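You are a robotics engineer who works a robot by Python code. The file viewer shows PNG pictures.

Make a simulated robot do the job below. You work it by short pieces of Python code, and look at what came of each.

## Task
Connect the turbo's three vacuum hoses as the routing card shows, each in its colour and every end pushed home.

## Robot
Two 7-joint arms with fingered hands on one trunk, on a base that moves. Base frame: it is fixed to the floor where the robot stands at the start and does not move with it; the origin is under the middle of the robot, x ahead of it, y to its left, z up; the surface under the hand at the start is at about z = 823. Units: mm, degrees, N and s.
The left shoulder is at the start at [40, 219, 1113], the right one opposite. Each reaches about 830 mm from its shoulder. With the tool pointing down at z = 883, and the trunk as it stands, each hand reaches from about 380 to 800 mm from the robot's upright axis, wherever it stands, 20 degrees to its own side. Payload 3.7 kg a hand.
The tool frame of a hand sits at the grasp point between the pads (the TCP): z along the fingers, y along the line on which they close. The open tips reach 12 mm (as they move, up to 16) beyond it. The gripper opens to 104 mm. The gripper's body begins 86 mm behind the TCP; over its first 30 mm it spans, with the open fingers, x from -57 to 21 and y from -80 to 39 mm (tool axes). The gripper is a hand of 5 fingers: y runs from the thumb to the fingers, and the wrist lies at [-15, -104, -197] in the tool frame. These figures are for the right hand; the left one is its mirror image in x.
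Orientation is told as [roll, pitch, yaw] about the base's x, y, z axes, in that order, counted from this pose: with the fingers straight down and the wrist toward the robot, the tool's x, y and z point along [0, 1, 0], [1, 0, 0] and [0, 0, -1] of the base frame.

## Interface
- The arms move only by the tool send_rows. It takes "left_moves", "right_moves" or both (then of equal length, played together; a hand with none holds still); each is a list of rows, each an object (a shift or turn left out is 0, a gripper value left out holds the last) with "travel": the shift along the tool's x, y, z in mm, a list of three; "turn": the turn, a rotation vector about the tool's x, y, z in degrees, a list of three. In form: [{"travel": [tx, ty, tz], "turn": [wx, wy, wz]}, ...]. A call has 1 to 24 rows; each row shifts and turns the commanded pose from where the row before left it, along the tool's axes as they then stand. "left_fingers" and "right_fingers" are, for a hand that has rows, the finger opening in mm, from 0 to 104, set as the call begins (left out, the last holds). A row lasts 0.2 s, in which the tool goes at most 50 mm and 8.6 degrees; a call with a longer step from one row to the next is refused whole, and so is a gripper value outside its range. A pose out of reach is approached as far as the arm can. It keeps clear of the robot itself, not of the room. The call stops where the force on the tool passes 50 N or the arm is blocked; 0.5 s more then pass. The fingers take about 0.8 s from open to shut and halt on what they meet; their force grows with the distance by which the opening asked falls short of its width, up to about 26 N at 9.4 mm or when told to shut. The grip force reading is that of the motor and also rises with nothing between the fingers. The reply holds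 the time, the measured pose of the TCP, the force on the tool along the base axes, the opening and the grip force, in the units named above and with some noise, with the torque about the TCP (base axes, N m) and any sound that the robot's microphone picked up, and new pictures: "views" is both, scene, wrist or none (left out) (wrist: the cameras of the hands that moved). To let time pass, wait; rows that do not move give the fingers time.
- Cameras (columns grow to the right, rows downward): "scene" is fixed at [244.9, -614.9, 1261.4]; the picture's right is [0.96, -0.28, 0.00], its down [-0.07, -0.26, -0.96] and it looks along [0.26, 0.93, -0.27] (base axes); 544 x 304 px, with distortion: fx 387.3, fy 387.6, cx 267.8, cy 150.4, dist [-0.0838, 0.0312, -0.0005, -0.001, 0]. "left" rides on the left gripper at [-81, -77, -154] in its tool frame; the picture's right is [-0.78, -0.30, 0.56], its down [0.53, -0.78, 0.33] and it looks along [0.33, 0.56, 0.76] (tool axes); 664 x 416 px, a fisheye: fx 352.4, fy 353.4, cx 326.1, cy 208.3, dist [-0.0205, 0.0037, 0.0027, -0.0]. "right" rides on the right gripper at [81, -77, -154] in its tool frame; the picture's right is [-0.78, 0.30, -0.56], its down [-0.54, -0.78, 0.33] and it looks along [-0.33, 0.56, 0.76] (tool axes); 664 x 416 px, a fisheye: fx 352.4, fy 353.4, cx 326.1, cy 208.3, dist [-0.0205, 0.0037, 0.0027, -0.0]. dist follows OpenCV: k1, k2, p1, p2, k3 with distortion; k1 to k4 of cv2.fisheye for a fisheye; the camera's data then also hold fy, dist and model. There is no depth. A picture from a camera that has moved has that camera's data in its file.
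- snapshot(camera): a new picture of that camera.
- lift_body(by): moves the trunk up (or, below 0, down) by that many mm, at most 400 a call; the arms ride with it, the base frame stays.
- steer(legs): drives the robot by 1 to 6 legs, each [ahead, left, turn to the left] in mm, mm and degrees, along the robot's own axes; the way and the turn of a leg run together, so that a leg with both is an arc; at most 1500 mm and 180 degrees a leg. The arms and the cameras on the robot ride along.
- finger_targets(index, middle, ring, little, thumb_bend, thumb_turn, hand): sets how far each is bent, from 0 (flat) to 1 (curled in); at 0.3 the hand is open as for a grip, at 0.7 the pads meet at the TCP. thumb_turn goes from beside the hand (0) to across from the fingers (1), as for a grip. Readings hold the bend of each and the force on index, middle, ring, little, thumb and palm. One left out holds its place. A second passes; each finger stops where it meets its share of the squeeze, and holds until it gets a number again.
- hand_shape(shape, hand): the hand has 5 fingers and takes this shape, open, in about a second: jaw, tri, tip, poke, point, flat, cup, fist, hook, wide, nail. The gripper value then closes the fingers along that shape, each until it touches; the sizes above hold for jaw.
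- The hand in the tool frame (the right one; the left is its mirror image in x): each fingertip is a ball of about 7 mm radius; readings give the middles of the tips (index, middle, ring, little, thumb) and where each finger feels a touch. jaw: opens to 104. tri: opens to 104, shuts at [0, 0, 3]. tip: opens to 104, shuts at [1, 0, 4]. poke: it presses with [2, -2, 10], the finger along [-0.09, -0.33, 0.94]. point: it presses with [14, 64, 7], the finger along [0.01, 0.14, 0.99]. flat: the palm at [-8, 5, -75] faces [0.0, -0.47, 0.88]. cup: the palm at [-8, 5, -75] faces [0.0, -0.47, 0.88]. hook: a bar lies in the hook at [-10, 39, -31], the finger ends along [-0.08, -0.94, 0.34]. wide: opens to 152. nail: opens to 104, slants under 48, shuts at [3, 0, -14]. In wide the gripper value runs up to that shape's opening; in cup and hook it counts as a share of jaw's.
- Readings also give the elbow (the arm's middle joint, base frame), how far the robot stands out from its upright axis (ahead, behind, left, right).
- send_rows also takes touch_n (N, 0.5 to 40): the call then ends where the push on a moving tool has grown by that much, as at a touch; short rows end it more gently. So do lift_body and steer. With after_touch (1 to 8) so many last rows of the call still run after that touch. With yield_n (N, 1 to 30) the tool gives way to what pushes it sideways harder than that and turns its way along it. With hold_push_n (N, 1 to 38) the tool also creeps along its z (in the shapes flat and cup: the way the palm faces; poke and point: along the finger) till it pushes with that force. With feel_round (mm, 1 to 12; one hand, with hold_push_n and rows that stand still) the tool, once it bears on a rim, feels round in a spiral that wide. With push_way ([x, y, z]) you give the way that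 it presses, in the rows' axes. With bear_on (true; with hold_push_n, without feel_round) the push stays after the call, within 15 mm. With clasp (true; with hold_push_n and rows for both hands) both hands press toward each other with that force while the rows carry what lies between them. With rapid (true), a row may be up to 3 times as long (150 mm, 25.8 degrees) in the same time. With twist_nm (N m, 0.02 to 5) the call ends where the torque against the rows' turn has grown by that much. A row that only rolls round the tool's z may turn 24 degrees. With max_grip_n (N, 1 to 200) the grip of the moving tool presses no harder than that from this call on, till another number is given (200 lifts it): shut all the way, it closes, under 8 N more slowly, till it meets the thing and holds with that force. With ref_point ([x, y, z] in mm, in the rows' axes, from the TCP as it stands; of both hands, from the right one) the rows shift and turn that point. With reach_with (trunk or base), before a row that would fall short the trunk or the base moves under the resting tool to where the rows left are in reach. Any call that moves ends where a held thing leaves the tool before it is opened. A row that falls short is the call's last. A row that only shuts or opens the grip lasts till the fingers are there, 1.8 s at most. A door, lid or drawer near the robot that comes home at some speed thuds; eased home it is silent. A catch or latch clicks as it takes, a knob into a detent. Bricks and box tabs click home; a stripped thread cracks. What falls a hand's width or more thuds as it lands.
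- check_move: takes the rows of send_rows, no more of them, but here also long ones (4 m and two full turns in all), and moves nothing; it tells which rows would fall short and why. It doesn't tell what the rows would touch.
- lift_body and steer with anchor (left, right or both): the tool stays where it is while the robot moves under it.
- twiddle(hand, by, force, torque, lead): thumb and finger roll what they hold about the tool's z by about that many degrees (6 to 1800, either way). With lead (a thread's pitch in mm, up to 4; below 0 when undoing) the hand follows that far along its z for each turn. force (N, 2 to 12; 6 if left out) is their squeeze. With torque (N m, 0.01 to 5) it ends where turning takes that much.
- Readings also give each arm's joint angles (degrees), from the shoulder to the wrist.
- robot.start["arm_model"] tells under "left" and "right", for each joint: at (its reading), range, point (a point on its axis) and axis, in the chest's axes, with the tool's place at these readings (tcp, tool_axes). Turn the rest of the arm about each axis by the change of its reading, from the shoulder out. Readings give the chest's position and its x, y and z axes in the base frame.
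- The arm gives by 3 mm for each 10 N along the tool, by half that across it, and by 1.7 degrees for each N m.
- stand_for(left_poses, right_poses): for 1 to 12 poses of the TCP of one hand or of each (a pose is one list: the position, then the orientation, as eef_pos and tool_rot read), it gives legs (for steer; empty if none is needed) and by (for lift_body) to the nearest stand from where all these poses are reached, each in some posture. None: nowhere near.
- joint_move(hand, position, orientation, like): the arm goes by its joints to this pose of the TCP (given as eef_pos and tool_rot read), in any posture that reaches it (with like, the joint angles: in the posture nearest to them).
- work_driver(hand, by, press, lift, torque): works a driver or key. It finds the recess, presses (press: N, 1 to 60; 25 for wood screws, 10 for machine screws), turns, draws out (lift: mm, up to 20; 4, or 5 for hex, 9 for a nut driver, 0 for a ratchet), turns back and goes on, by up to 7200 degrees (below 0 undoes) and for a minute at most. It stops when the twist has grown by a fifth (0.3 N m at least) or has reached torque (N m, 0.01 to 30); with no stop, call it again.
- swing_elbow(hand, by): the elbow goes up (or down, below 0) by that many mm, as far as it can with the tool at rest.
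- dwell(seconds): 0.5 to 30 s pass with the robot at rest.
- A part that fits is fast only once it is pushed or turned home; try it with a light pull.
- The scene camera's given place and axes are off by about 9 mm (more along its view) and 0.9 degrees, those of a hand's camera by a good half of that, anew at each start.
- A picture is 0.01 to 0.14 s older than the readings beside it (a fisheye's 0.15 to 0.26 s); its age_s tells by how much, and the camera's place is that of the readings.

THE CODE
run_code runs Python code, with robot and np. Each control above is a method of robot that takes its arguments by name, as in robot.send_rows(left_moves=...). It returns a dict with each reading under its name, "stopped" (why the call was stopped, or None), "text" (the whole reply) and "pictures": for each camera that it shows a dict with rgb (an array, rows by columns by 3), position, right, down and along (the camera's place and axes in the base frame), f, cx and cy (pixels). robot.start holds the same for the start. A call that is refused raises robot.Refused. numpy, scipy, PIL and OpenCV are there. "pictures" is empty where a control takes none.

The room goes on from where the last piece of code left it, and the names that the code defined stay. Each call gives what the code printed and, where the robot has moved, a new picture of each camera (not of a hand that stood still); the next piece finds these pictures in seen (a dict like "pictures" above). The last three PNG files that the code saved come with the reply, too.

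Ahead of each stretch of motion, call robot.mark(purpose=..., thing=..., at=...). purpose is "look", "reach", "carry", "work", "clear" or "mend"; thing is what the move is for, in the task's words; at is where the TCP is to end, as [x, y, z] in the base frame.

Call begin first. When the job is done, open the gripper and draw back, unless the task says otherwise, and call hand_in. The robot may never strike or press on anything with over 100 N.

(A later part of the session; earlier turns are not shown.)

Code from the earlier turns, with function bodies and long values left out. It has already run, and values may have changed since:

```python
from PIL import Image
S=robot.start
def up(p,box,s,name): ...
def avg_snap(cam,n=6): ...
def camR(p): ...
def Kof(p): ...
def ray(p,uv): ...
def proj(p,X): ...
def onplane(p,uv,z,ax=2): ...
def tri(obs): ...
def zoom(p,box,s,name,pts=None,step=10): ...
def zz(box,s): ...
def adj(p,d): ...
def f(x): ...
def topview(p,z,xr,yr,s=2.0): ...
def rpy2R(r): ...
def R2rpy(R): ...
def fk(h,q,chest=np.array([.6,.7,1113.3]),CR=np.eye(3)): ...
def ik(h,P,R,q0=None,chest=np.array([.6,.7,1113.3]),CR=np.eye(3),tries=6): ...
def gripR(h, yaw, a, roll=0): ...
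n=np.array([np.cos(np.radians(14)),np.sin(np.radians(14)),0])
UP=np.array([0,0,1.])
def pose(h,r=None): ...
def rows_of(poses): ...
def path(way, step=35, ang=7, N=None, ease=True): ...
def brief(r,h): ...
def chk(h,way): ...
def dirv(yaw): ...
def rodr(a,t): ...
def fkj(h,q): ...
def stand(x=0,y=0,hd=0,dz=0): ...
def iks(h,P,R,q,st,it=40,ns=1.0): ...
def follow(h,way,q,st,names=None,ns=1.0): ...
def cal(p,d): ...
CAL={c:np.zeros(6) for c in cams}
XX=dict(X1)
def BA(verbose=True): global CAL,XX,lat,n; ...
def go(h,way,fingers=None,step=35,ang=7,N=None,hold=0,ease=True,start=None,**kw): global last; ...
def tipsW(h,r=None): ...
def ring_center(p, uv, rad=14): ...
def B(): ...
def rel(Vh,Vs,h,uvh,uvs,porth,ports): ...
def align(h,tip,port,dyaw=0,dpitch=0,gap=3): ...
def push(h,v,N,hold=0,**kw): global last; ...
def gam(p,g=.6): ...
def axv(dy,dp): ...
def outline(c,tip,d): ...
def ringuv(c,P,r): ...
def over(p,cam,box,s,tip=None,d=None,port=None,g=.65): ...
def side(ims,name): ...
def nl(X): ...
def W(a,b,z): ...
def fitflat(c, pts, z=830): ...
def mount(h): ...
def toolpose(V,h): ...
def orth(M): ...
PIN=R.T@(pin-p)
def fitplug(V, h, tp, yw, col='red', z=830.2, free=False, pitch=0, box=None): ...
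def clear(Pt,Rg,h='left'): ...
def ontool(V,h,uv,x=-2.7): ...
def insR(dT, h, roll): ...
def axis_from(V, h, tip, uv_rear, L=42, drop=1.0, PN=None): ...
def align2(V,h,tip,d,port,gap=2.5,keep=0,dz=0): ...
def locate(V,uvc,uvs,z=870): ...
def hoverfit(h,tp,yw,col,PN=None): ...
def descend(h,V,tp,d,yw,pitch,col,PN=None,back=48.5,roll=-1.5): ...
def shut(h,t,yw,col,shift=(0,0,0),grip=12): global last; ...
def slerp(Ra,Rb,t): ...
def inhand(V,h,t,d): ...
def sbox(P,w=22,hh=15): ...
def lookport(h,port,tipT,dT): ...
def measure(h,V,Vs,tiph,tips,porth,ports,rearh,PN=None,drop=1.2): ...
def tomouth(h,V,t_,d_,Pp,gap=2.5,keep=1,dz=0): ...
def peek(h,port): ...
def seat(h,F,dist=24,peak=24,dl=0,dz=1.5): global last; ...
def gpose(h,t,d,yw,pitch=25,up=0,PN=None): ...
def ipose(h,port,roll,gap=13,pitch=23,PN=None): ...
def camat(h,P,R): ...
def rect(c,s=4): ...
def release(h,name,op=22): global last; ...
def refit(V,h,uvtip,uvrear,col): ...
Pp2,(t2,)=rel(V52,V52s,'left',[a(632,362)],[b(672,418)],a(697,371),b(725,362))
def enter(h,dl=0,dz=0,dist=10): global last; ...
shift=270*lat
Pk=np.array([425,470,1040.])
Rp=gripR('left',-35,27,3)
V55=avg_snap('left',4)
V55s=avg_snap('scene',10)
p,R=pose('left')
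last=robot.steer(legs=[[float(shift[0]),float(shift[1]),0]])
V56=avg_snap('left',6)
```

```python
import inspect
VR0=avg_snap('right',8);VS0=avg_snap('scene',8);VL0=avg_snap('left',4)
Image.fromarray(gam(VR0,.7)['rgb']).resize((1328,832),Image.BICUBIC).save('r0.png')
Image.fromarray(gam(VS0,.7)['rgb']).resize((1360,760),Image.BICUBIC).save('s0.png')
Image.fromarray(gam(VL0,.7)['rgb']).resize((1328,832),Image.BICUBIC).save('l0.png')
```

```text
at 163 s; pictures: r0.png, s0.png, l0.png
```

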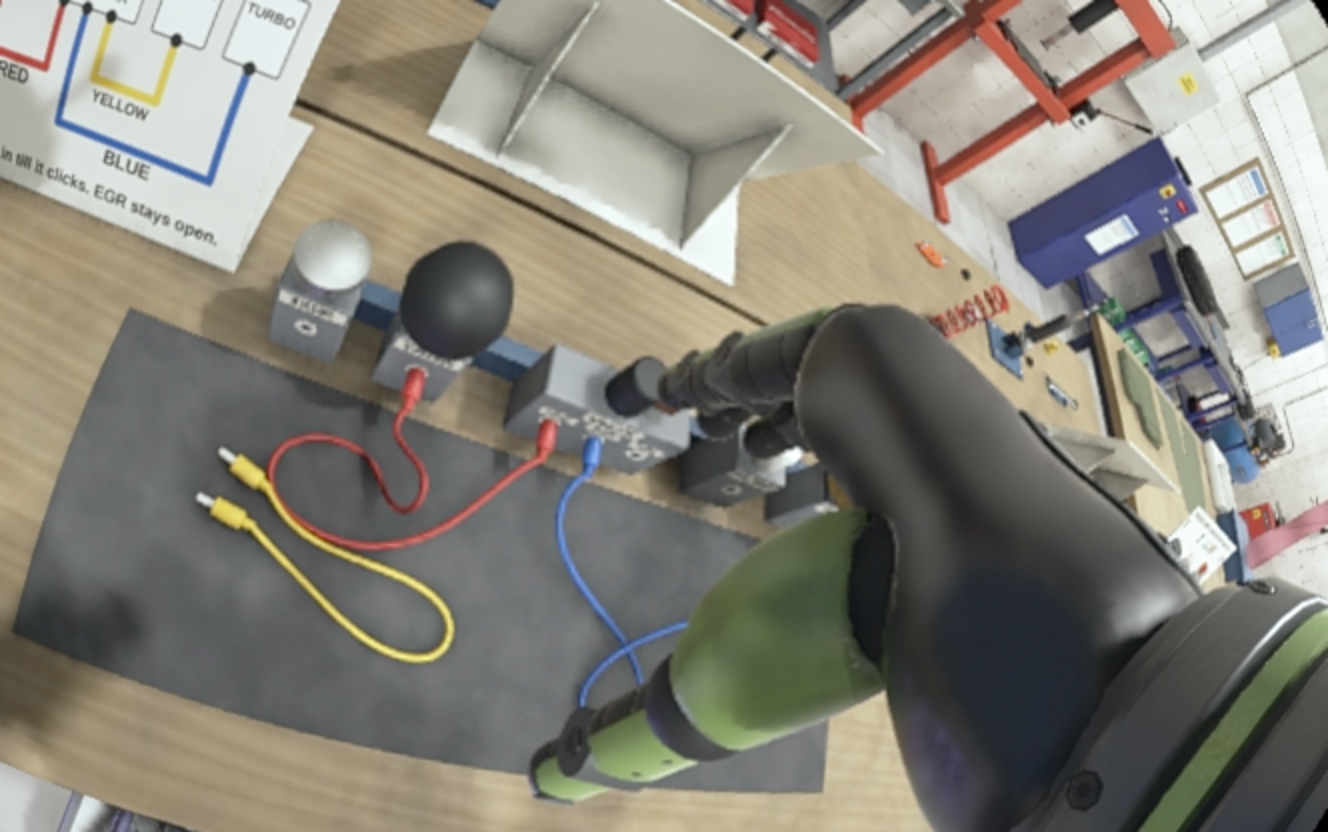

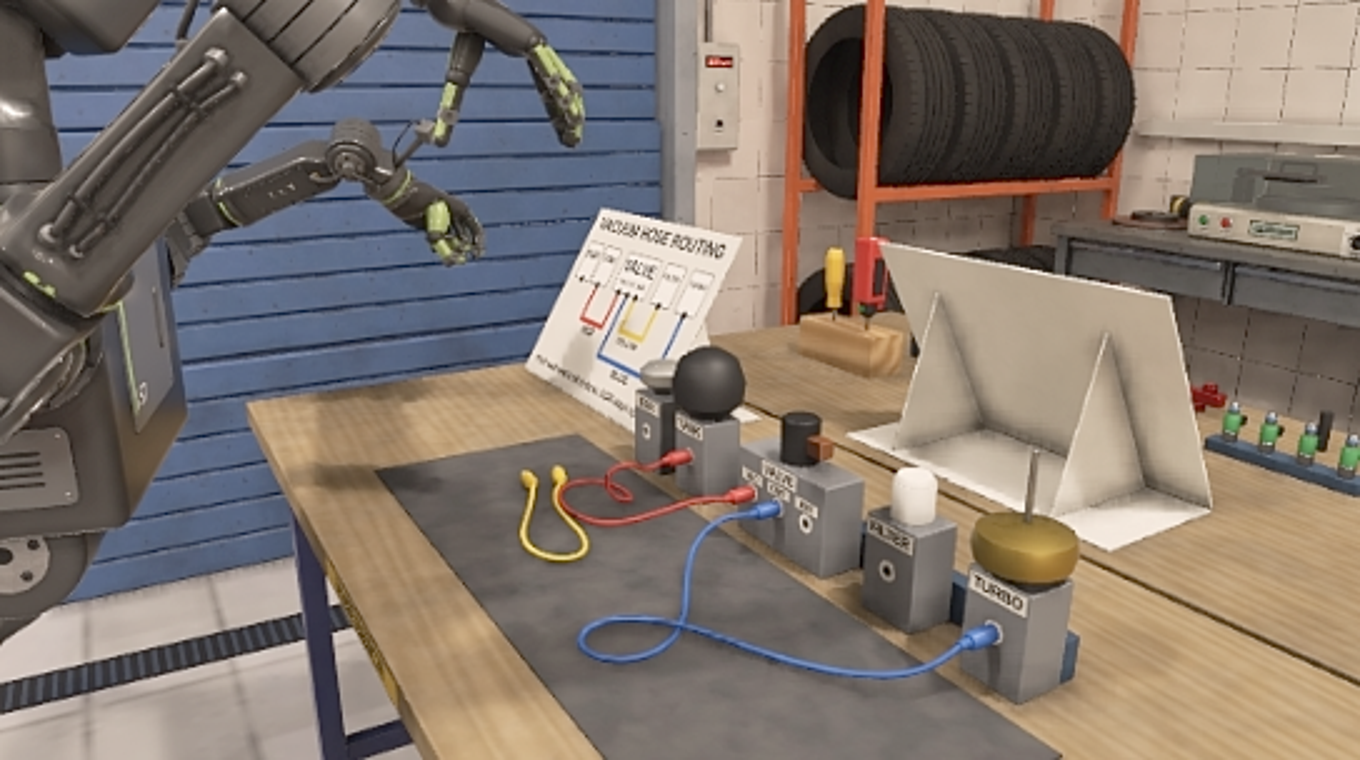

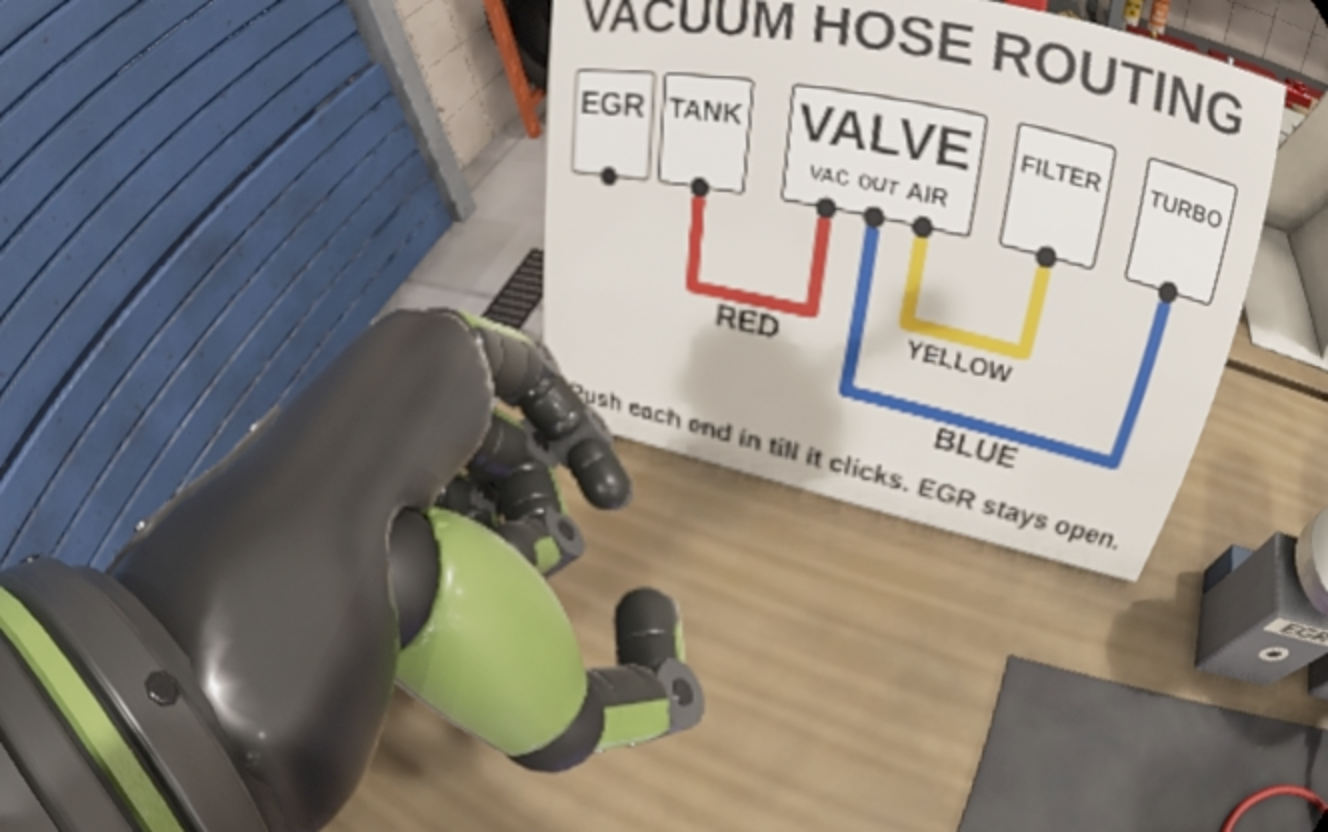

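```python
h='right';PINR=PIN*[-1,1,1]
c=cal(VR0,CAL[h])
zoom(gam(VR0,.8),(85,210,155,280),14,'a.png',step=5)
for nm,(ut,ur) in dict(y1=((111,226),(131,241)),y2=((99,249),(122,261))).items():
    t=onplane(c,ut,830.2);k=onplane(c,ur,830.2);y=np.degrees(np.arctan2(*(t-k)[1::-1]));
    t2,d2,yy=fitplug(VR0,h,t,y,'yellow');t2,d2,yy=fitplug(VR0,h,t2,yy,'yellow');print(nm,t,y,np.linalg.norm(t-k),'->',t2,yy)
    globals()[nm+'n']=(t2,d2,yy)
side([over(VR0,h,(85,210,155,280),10,*y1n[:2]),over(VR0,h,(85,210,155,280),10,*y2n[:2])],'b.png')
for k in XX: print(k,XX[k],proj(c,XX[k]))
topview(c,826,(250,680),(-120,540),2).save('c.png')
print(pose('right'),toolpose(VR0,'right'))
```

```text
y1 [423.09 470.69 830.2 ] 87.58620535939946 40.86624025038885 -> [425.24 471.71 830.2 ] 87.97138163242079
y2 [381.08 467.42 830.2 ] 96.73419221622451 41.78092977229354 -> [379.38 467.85 830.2 ] 96.94470027382802
EGR [536.01 466.23 870.16] [152.78 163.9 ]
TANK [560.53 368.52 870.16] [208.51 185.92]
VAC [590.9  247.43 870.16] [274.32 211.31]
OUT [601.88 203.74 870.17] [296.31 219.64]
AIR [612.89 159.82 870.16] [317.21 227.51]
FILTER [640.83  48.46 870.18] [364.58 245.08]
TURBO [670.09 -68.35 870.15] [405.71 260.1 ]
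r1tip [575.01 116.5  829.85] [317.31 260.79]
r1sh [568.75 131.14 831.51] [310.78 259.65]
r2tip [538.44 101.05 830.92] [317.94 280.75]
r2sh [532.2  115.74 831.72] [311.05 279.94]
r1back [557.33 154.97 834.19] [299.52 258.24]
r2back [521.61 139.28 833.29] [299.59 278.81]
b1tip [451.65 584.85 835.98] [ 67.69 171.74]
b2tip [425.22 559.62 834.35] [ 69.48 193.23]
matFL [477.8  616.35 819.96] [ 64.59 154.27]
matNL [207.19 546.59 820.43] [  7.11 316.17]
matFR [ 671.72 -160.28  822.  ] [416.35 281.49]
valveBR [620.38 134.95 821.16] [314.88 238.01]
valveTR [619.9  133.8  915.36] [343.32 224.71]
valveBL [586.05 272.03 823.16] [251.35 214.39]
filterBR [648.94  18.77 822.68] [361.4 254.3]
turboBR [678.66 -98.15 822.43] [400.25 267.5 ]
tankBR [569.62 340.15 821.62] [216.34 201.31]
(array([ 357. ,  305.9, 1231. ]), array([[-0.,  1., -0.],
       [ 1.,  0., -0.],
       [-0., -0., -1.]])) (array([ 358.85,  305.93, 1234.08]), array([[-0.,  1.,  0.],
       [ 1.,  0., -0.],
       [-0.,  0., -1.]]))
at 163 s; pictures: a.png, b.png, c.png
```

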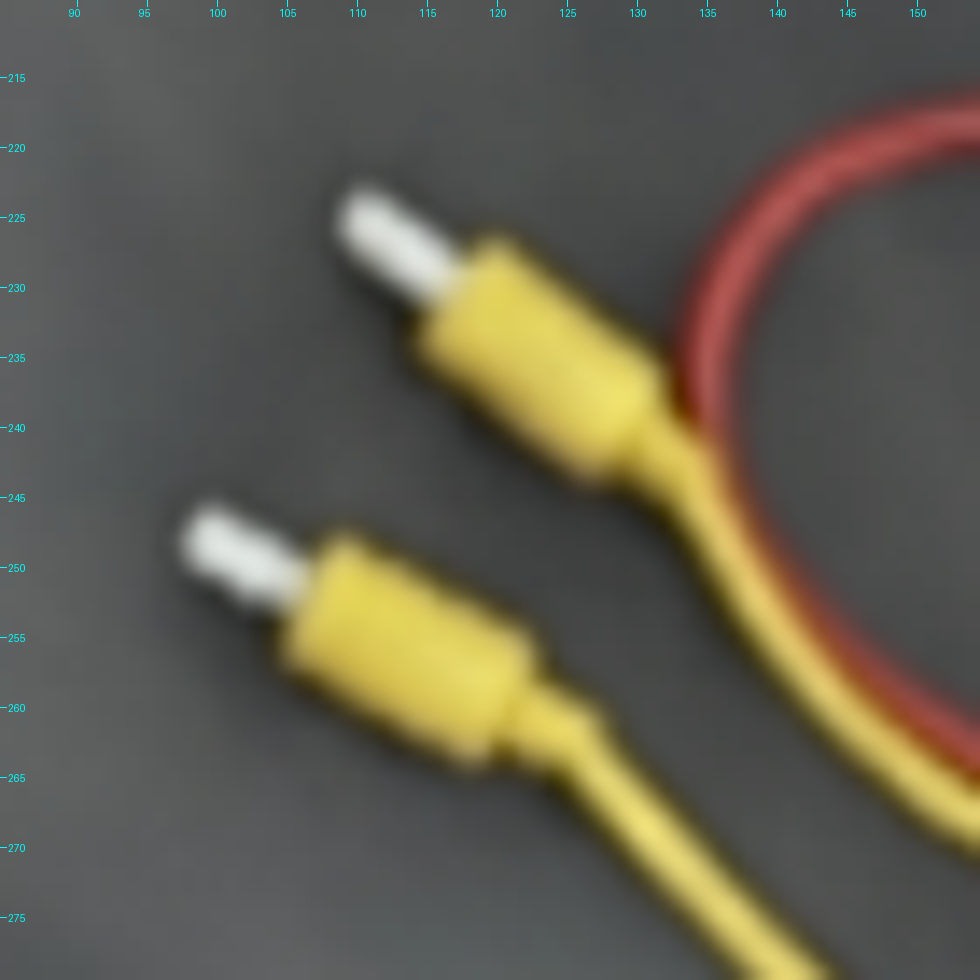

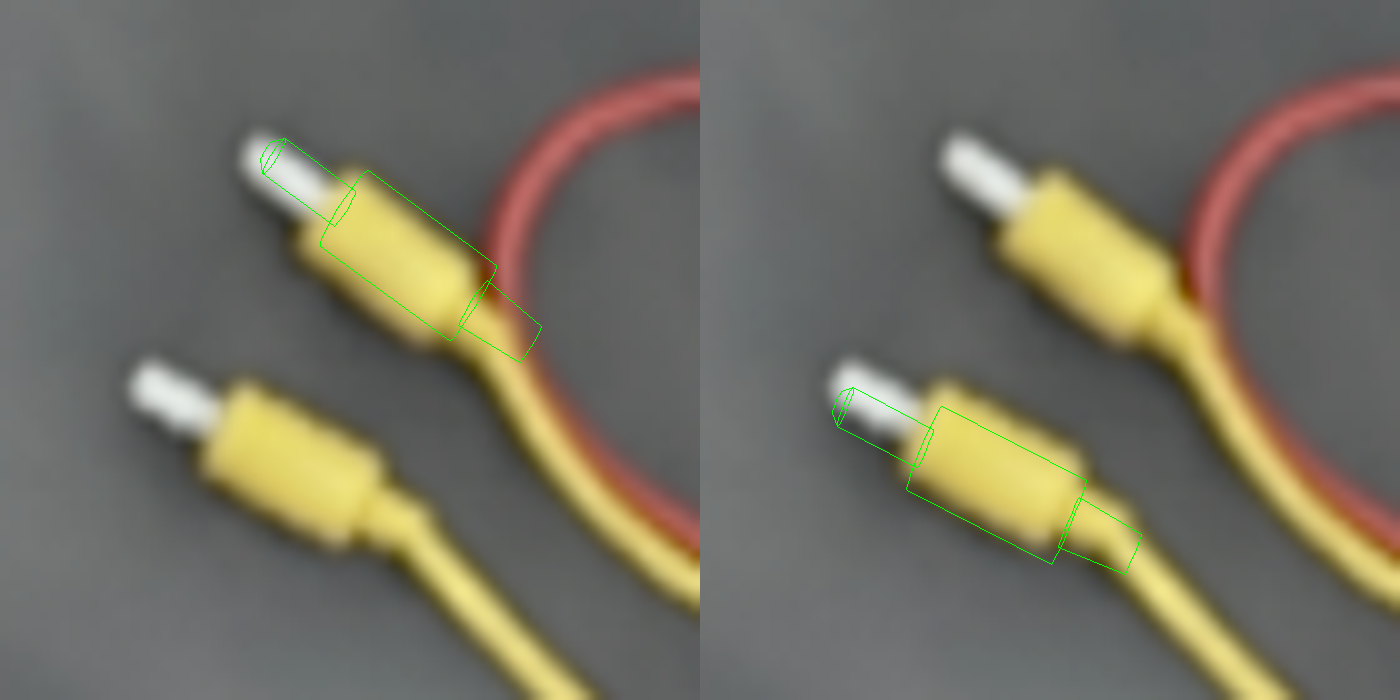

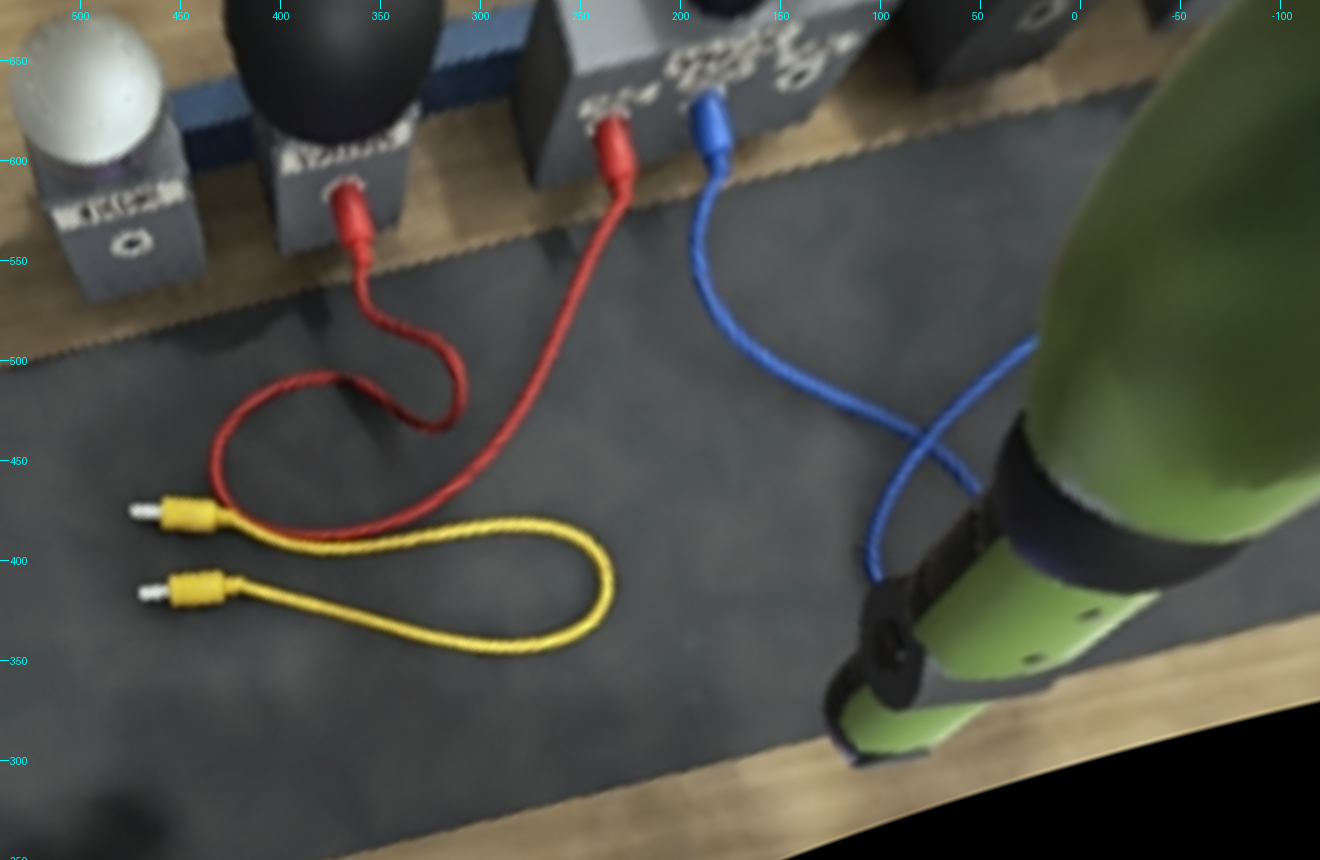

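```python
src=inspect.getsource(fitplug).replace("'yellow':((r_+g_)/2-b_)/s","'yellow':np.minimum(g_,150)/255")
exec(src)
for nm,(ut,ur) in dict(y1=((110.5,225.3),(129.5,240.5)),y2=((99,248.3),(120,259.5))).items():
    t=onplane(c,ut,830.2);k=onplane(c,ur,830.2);y=np.degrees(np.arctan2(*(t-k)[1::-1]));
    t2,d2,yy=fitplug(VR0,h,t,y,'yellow');t2,d2,yy=fitplug(VR0,h,t2,yy,'yellow');print(nm,t,y,np.linalg.norm(t-k),'->',t2,yy)
    globals()[nm+'n']=(t2,d2,yy)
side([over(VR0,h,(85,210,155,280),10,*y1n[:2]),over(VR0,h,(85,210,155,280),10,*y2n[:2])],'b.png')
Ph,Rh=gpose(h,*y2n,pitch=25,up=24,PN=PINR);print(Ph)
p0,R0=pose(h)
way=[(Ph+[0,-12,70],Rh),(Ph,Rh)]
chk(h,way+[gpose(h,*y2n,pitch=25,up=0,PN=PINR),(Ph+[0,-20,60],Rh),ipose(h,'AIR',33,PN=PINR),ipose(h,'AIR',33,gap=-25,PN=PINR)])
print(len(path([pose(h)]+way)))
```

```text
y1 [423.57 472.02 830.2 ] 85.8208314530388 39.75290752028097 -> [423.99 474.64 830.2 ] 86.73090109741938
y2 [382.   468.01 830.2 ] 96.28370261697306 38.35581689170408 -> [383.33 470.2  830.2 ] 94.24103762777418
[388.57 425.19 840.86]
every row is in reach
right fingertips at the last pose, as now bent (base frame): [[612.0, 113.0, 828.0], [596.0, 112.0, 821.0], [579.0, 110.0, 819.0], [560.0, 100.0, 830.0], [582.0, 207.0, 891.0]]
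15
at 163 s; pictures: scene, b.png
```

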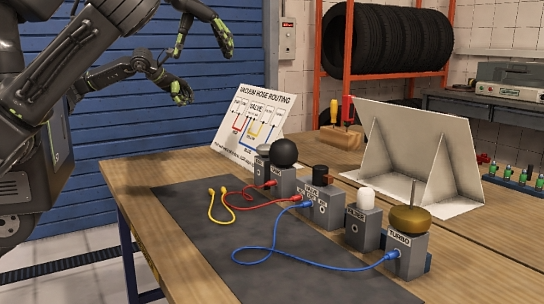

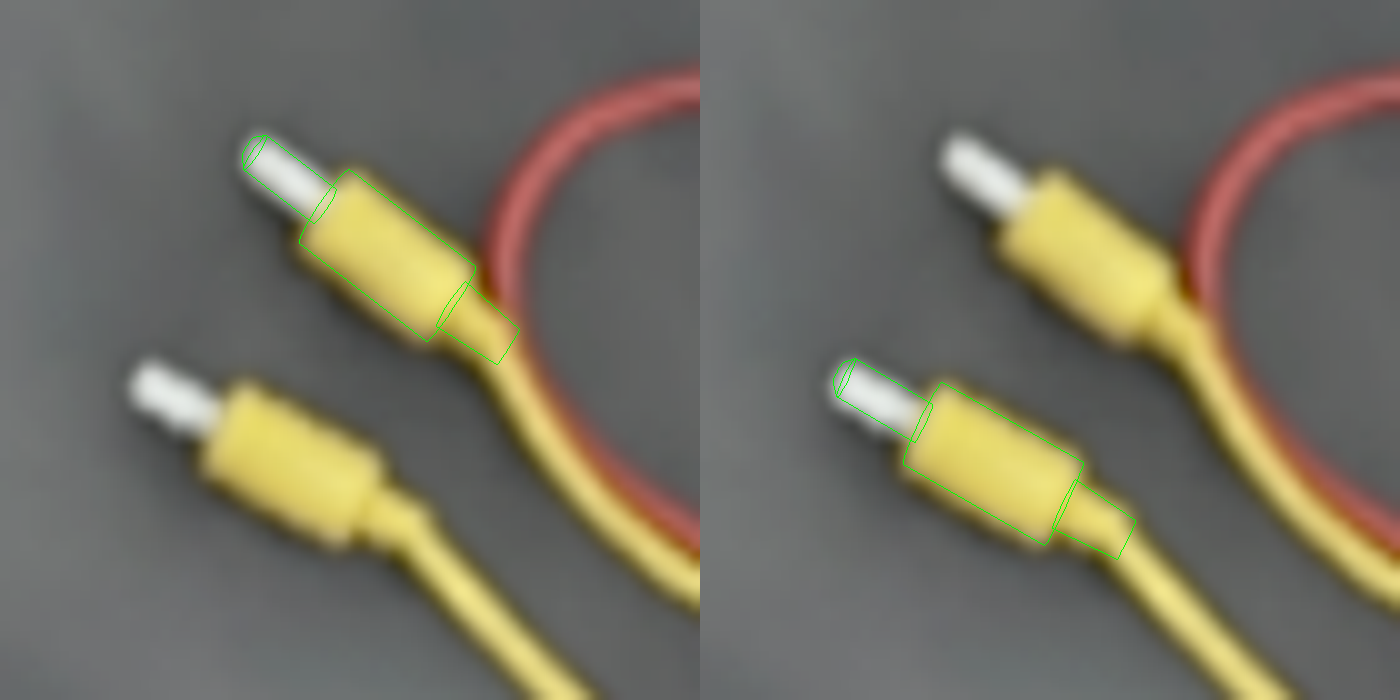

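```python
Ph,Rh=gpose(h,*y2n,pitch=25,up=26,PN=PINR)
robot.mark(purpose="reach",thing="yellow hose, first end",at=[float(v) for v in Ph-[0,0,26]])
last=robot.hand_shape(shape='nail',hand='right');brief(last,h)
go(h,[(Ph+[0,-12,70],Rh),(Ph,Rh)],fingers=22,hold=1)
V,tp,d,yw=hoverfit(h,y2n[0],y2n[2],'yellow',PN=PINR)
print(last['right_fingertips'])
p,R=toolpose(V,h);print(p,pose(h)[0])
ft=np.array(last['right_fingertips'])@R.T+p
zoom(gam(V),(200,150,420,370),5,'b.png',pts=proj(cal(V,CAL[h]),np.r_[ft,[p+R@PINR]]))
```

```text
t 163.9 stopped None | pos [359.9, 304.7, 1231.1] rot [0.0, 0.2, 0.2] F [0.4, -0.1, 0.0] M [-0.02, 0.0, -0.01] w 97.5 g 0.0
   q [132.5, 9.5, -81.1, 82.0, -85.9, 100.4, -106.8] elbow [206.0, 16.9, 1323.0] ff [0.0, 0.0, 0.0, 0.1, 0.1, 0.1] tips [0.1, 58.4, 2.1] [0.1, -58.8, 2.3]
t 168.3 stopped None | pos [387.9, 423.2, 845.9] rot [24.9, -0.1, 4.1] F [-0.5, -1.2, 0.2] M [-0.02, -0.03, -0.01] w 21.8 g 0.0
   q [87.5, 6.6, -104.2, 99.8, -139.3, 60.1, -63.9] elbow [292.6, 32.5, 1091.2] ff [0.0, 0.0, 0.0, 0.1, 0.1, 0.1] tips [3.0, 17.9, -13.7] [2.9, -18.8, -14.8]
    right joints allow a turn about the tool's z of [120.0, -150.0]
plug [380.64 467.48 830.2 ] 94.62583028180703 pinch - collar [ 4.04  0.59 31.01]
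[[3.0, 17.9, -13.7], [-9.3, -4.3, -46.6], [-24.8, -6.8, -55.5], [-35.7, -7.5, -61.4], [2.9, -18.8, -14.8]]
[390.27 423.25 847.37] [387.9 423.2 845.9]
at 168 s; pictures: scene, right, a.png, b.png
```

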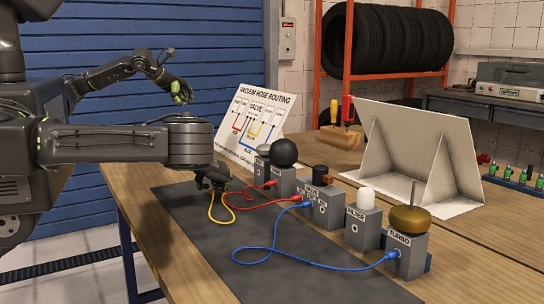

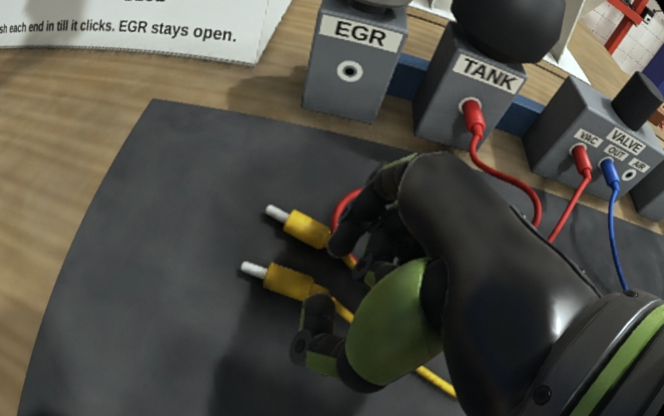

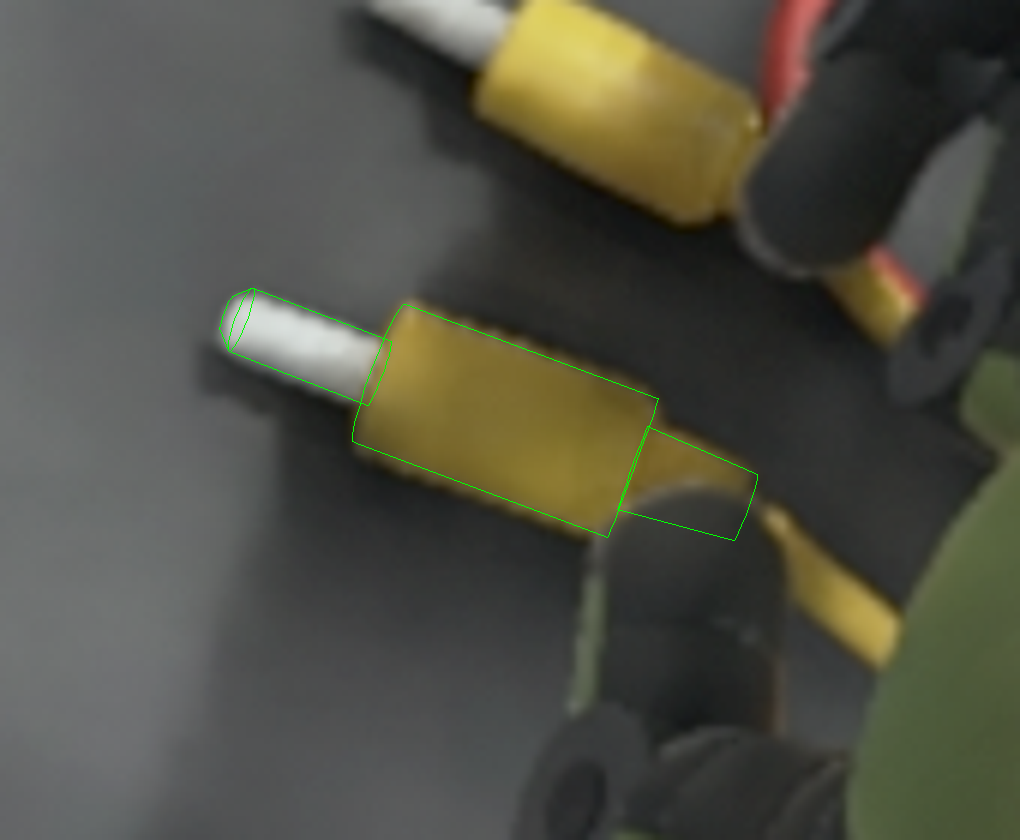

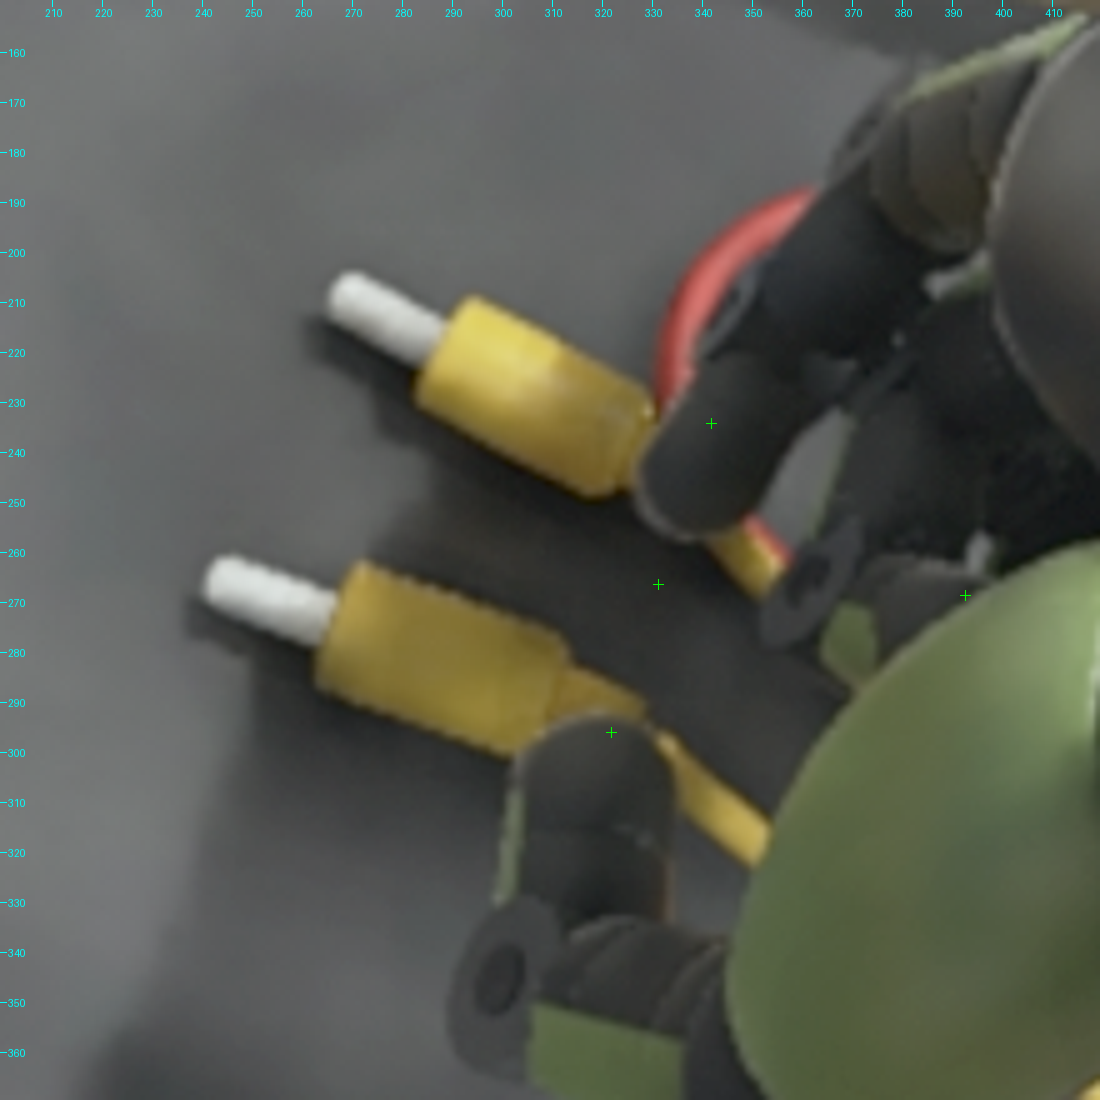

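```python
VR1=avg_snap('right',10);VS1=avg_snap('scene',10)
zoom(gam(VR1,.5),(295,225,365,335),9,'a.png',step=5)
ims=[]
for Vx,box in [(VR1,(330,55,370,90)),(VR1,(612,160,647,190)),(VR0,(140,152,168,176)),(VR0,(305,215,333,239)),(VR0,(352,233,380,257))]:
    zoom(gam(Vx,.8),box,12,'t.png',step=5);ims.append(Image.open('t.png').copy())
side(ims,'b.png')
zoom(gam(VR0,.6),(255,165,345,215),12,'t.png',step=5);i1=Image.open('t.png').copy()
zoom(gam(VR0,.6),(255,365,305,410),12,'t.png',step=5);i2=Image.open('t.png').copy();side([i1,i2],'c.png')
import os;os.remove('t.png')
print(S['right_fingertips'])
```

```text
[[5.7, 58.5, 2.9], [-10.4, 59.5, 3.7], [-28.1, 59.2, 0.3], [-43.4, 56.7, -18.8], [0.1, -58.8, 2.3]]
at 168 s; pictures: a.png, b.png, c.png
```

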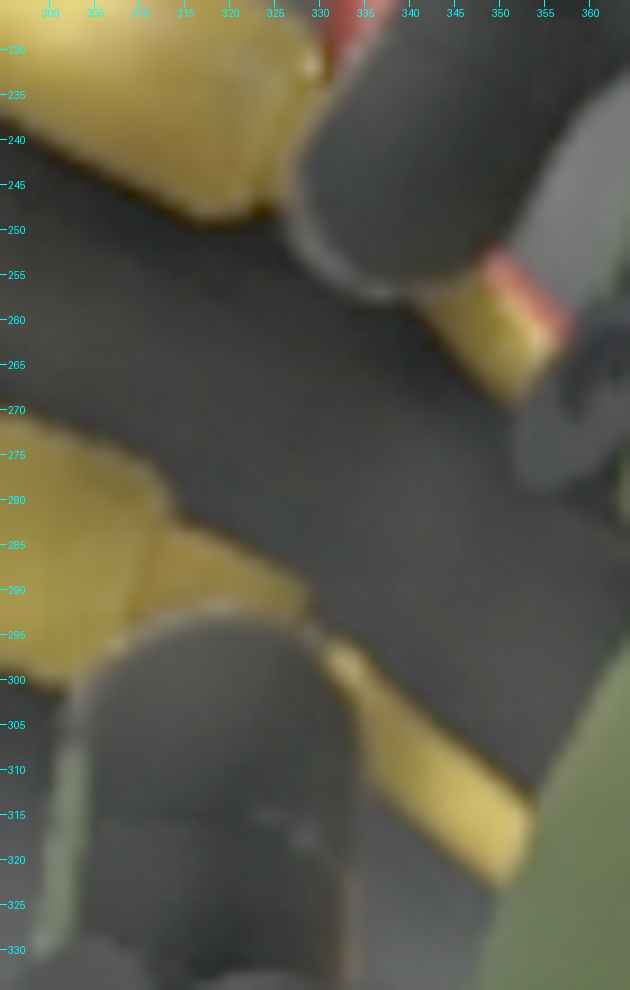

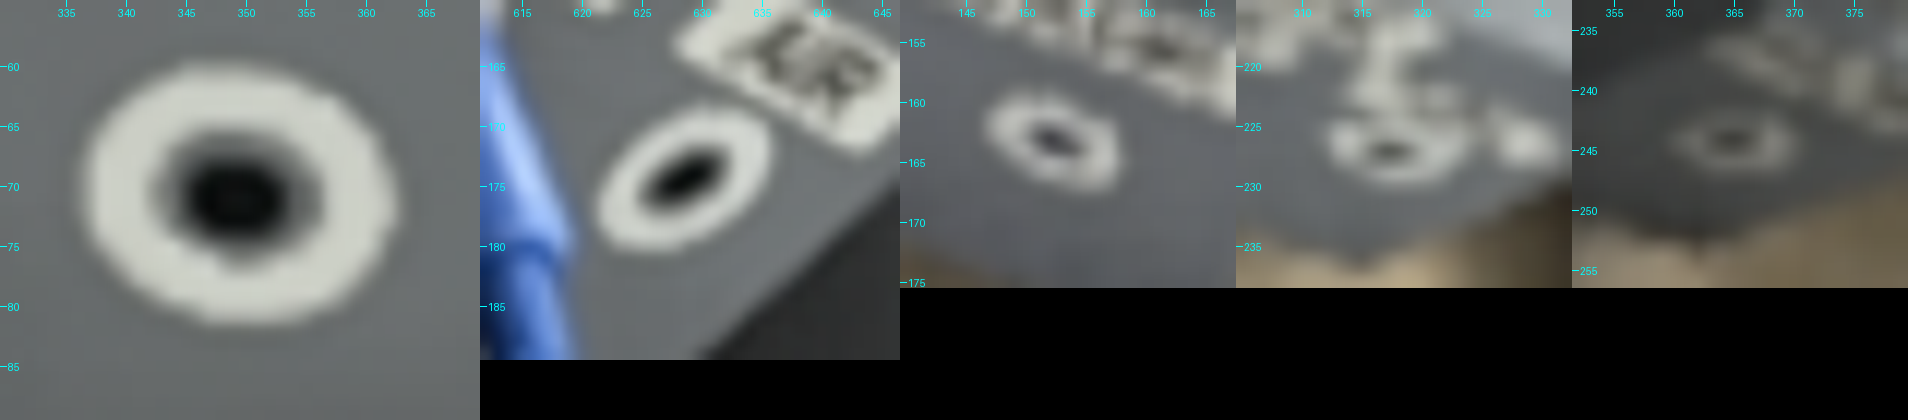

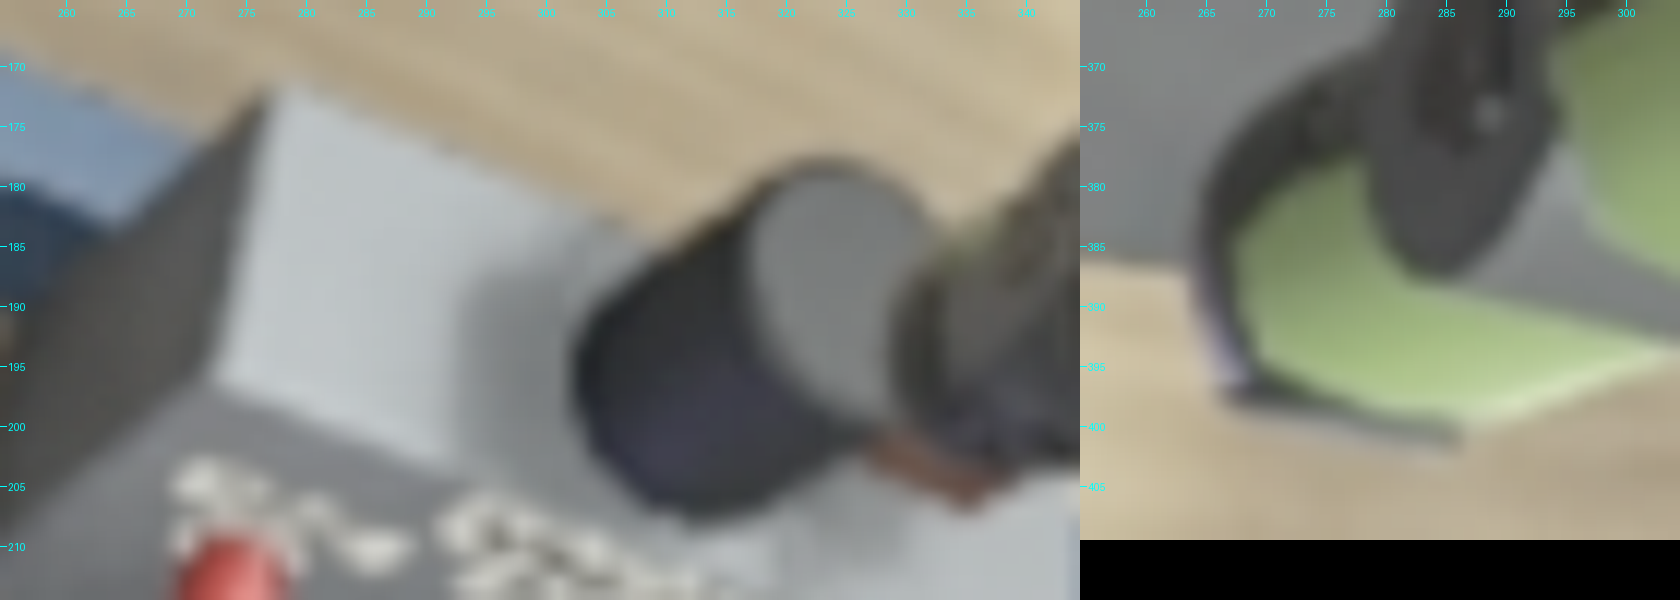

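```python
from scipy.optimize import least_squares
CALR_old=CAL['right'].copy()
def plugpx(Vx,t,yw):
    t,d,y=fitplug(Vx,h,t,yw,'yellow');t,d,y=fitplug(Vx,h,t,y,'yellow');c_=cal(Vx,CAL[h]);return proj(c_,[t-16*d,t-42*d]),(t,d,y)
px0=[plugpx(VR0,y1n[0],y1n[2]),plugpx(VR0,y2n[0],y2n[2])]
c1=cal(VR1,CAL[h]);ty1=onplane(c1,(266.5,208),830.2)
px1=[plugpx(VR1,ty1,87),plugpx(VR1,tp,yw)]
print([a[1][0] for a in px0+px1],[a[1][2] for a in px0+px1])
side([over(VR1,h,(230,190,350,310),6,*px1[i][1][:2]) for i in (0,1)],'a.png')
ft1=np.array(last['right_fingertips'])[[0,4]];ft0=np.array(S['right_fingertips'])[[0,4]]
def res(x,show=False):
    cl=x[:6];off=np.r_[x[6:8],0];Q=rodr(UP,np.radians(x[8]));W=lambda X:Q@(np.array(X)-[450,300,0])+[450,300,0]+off
    c0=cal(VR0,cl);c1=cal(VR1,cl);c0['position']=c0['position']+x[15:18];c1['position']=c1['position']+x[18:21]
    r=[]
    for c_,k,uv in [(c1,'EGR',(349.5,70.7)),(c1,'AIR',(628.5,174.3)),(c0,'EGR',(152.3,163.3)),(c0,'AIR',(317.5,226.9)),(c0,'FILTER',(365,244.1))]:
        r+=list((proj(c_,W(XX[k]))-uv)/.7)
    for Vx,ft,uvs,sg in [(VR1,ft1,[(338.5,245),(318.5,307.5)],.7),(VR0,ft0,[(338.5,194),(280,387)],3)]:
        p,R=toolpose(Vx,h);r+=list(((proj(cal(Vx,cl),ft@R.T+p)-uvs)/sg).ravel())
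    for i in (0,1):
        t=np.r_[x[9+3*i:11+3*i],830.2];d=dirv(x[11+3*i]) if False else np.array([np.cos(np.radians(x[11+3*i])),np.sin(np.radians(x[11+3*i])),0])
        r+=list(((proj(c0,[t-16*d,t-42*d])-px0[i][0])/.5).ravel());r+=list(((proj(c1,[t-16*d,t-42*d])-px1[i][0])/.7).ravel())
    r+=list(cl[:3]/4)+list(cl[3:]/.4)+list(x[6:8]/3)+[x[8]/.3]+list(x[15:21]/1.2)
    return np.array(r)
x0=np.r_[CAL[h],0,0,0,424,474,87,383,470,94,np.zeros(6)]
sol=least_squares(res,x0);print(np.round(sol.x,2));print(np.round(res(sol.x),1))
# the same check on the left hand, whose model is proven
pl,Rl=toolpose(VL0,'left');print(proj(cal(VL0,CAL['left']),np.array(last['left_fingertips'])[[0,4]]@Rl.T+pl))
zoom(gam(VL0,.6),(275,210,355,335),8,'b.png',step=5,pts=proj(cal(VL0,CAL['left']),np.array(last['left_fingertips'])[[0,4]]@Rl.T+pl))
```

```text
[array([423.99, 474.64, 830.2 ]), array([383.33, 470.2 , 830.2 ]), array([422.04, 471.89, 830.2 ]), array([380.63, 467.49, 830.2 ])] [np.float64(86.73090109741938), np.float64(94.24103762777418), np.float64(86.26411998822579), np.float64(94.63118319334495)]
[  4.35  -5.51   2.93  -0.46  -0.05  -0.19   3.4   -1.25  -0.03 427.35 473.04  86.43 386.34 468.7   94.55  -0.41  -0.42  -0.3   -0.13   0.62  -0.69]
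[-0.3  0.3 -0.2 -0.1  0.5  0.1 -0.1 -0.1 -0.3  0.4  0.7 -1.  -0.3  0.8  0.  -0.1 -0.6 -0.7 -0.  -0.1 -0.  -0.  -0.1 -0.   0.1  0.1 -0.1  0.2  0.   0.  -0.
 -0.2  0.1  0.   1.1 -1.4  0.7 -1.1 -0.1 -0.5  1.1 -0.4 -0.1 -0.3 -0.4 -0.2 -0.1  0.5 -0.6]
[[302.54 242.16]
 [321.88 309.51]]
at 168 s; pictures: a.png, b.png
```

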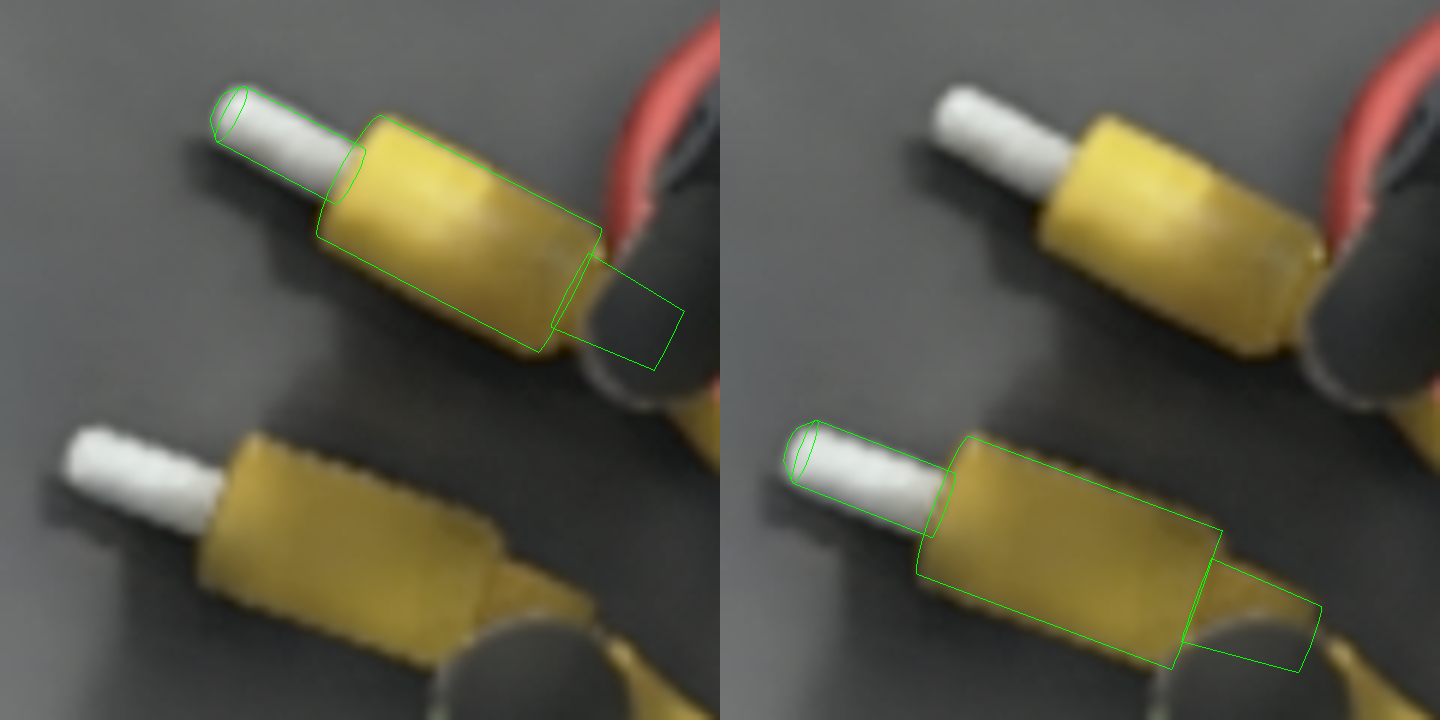

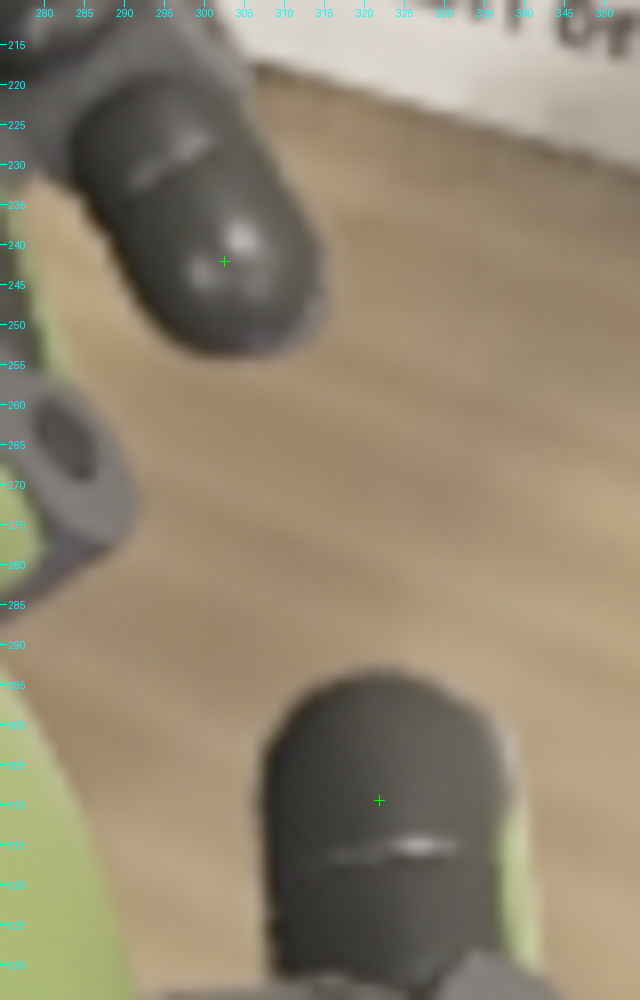

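```python
CAL['right']=sol.x[:6].copy();OFF=np.r_[sol.x[6:8],0]
XXtrue={k:np.array(v).copy() for k,v in XX.items()};CALS_old=CAL['scene'].copy()
for k in XX: XX[k]=np.array(XX[k])+OFF
CAL['scene']=CAL['scene']+np.r_[camR(VS1).T@OFF,0,0,0]
V,tp,d,yw=hoverfit(h,np.array([386.3,468.7,830.2]),94.5,'yellow',PN=PINR)
V,tp,d,yw,e=descend(h,V,tp,d,yw,25,'yellow',PN=PINR,back=48,roll=-1)
```

```text
plug [386.7 468.1 830.2] 94.55211647203151 pinch - collar [-1.96 -0.02 31.01]
t 170.7 stopped stopped in row 10 (right hand): the force on the tool changed by as much as was asked; the commanded pose now lies on the row's line, as far along as the tool got | pos [391.1, 424.5, 825.3] rot [25.0, 0.4, 4.7] F [-0.6, 0.0, 2.1] M [0.02, -0.05, -0.02] w 22.1 g 0.1
   q [86.1, 6.0, -106.2, 97.7, -140.7, 57.4, -63.6] elbow [291.0, 33.7, 1084.2] ff [1.7, 0.1, 0.0, 0.0, 0.1, 0.0] tips [2.0, 18.1, -14.1] [2.9, -18.8, -14.8]
    right_touch [[-1.1, 29.0, -10.1], None, None, None, None]
    right joints allow a turn about the tool's z of [110.0, -150.0]
    stopped in row 10 (right hand) the force on the tool changed by as much as was asked; the commanded pose now lies on the row's line, as far along as the tool got
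yaw 94.88088639519978 collar - pinch (tool) [-5.14  0.15 10.4 ] pinch z 841.8022854595114
at 171 s; pictures: scene, right, a.png
```

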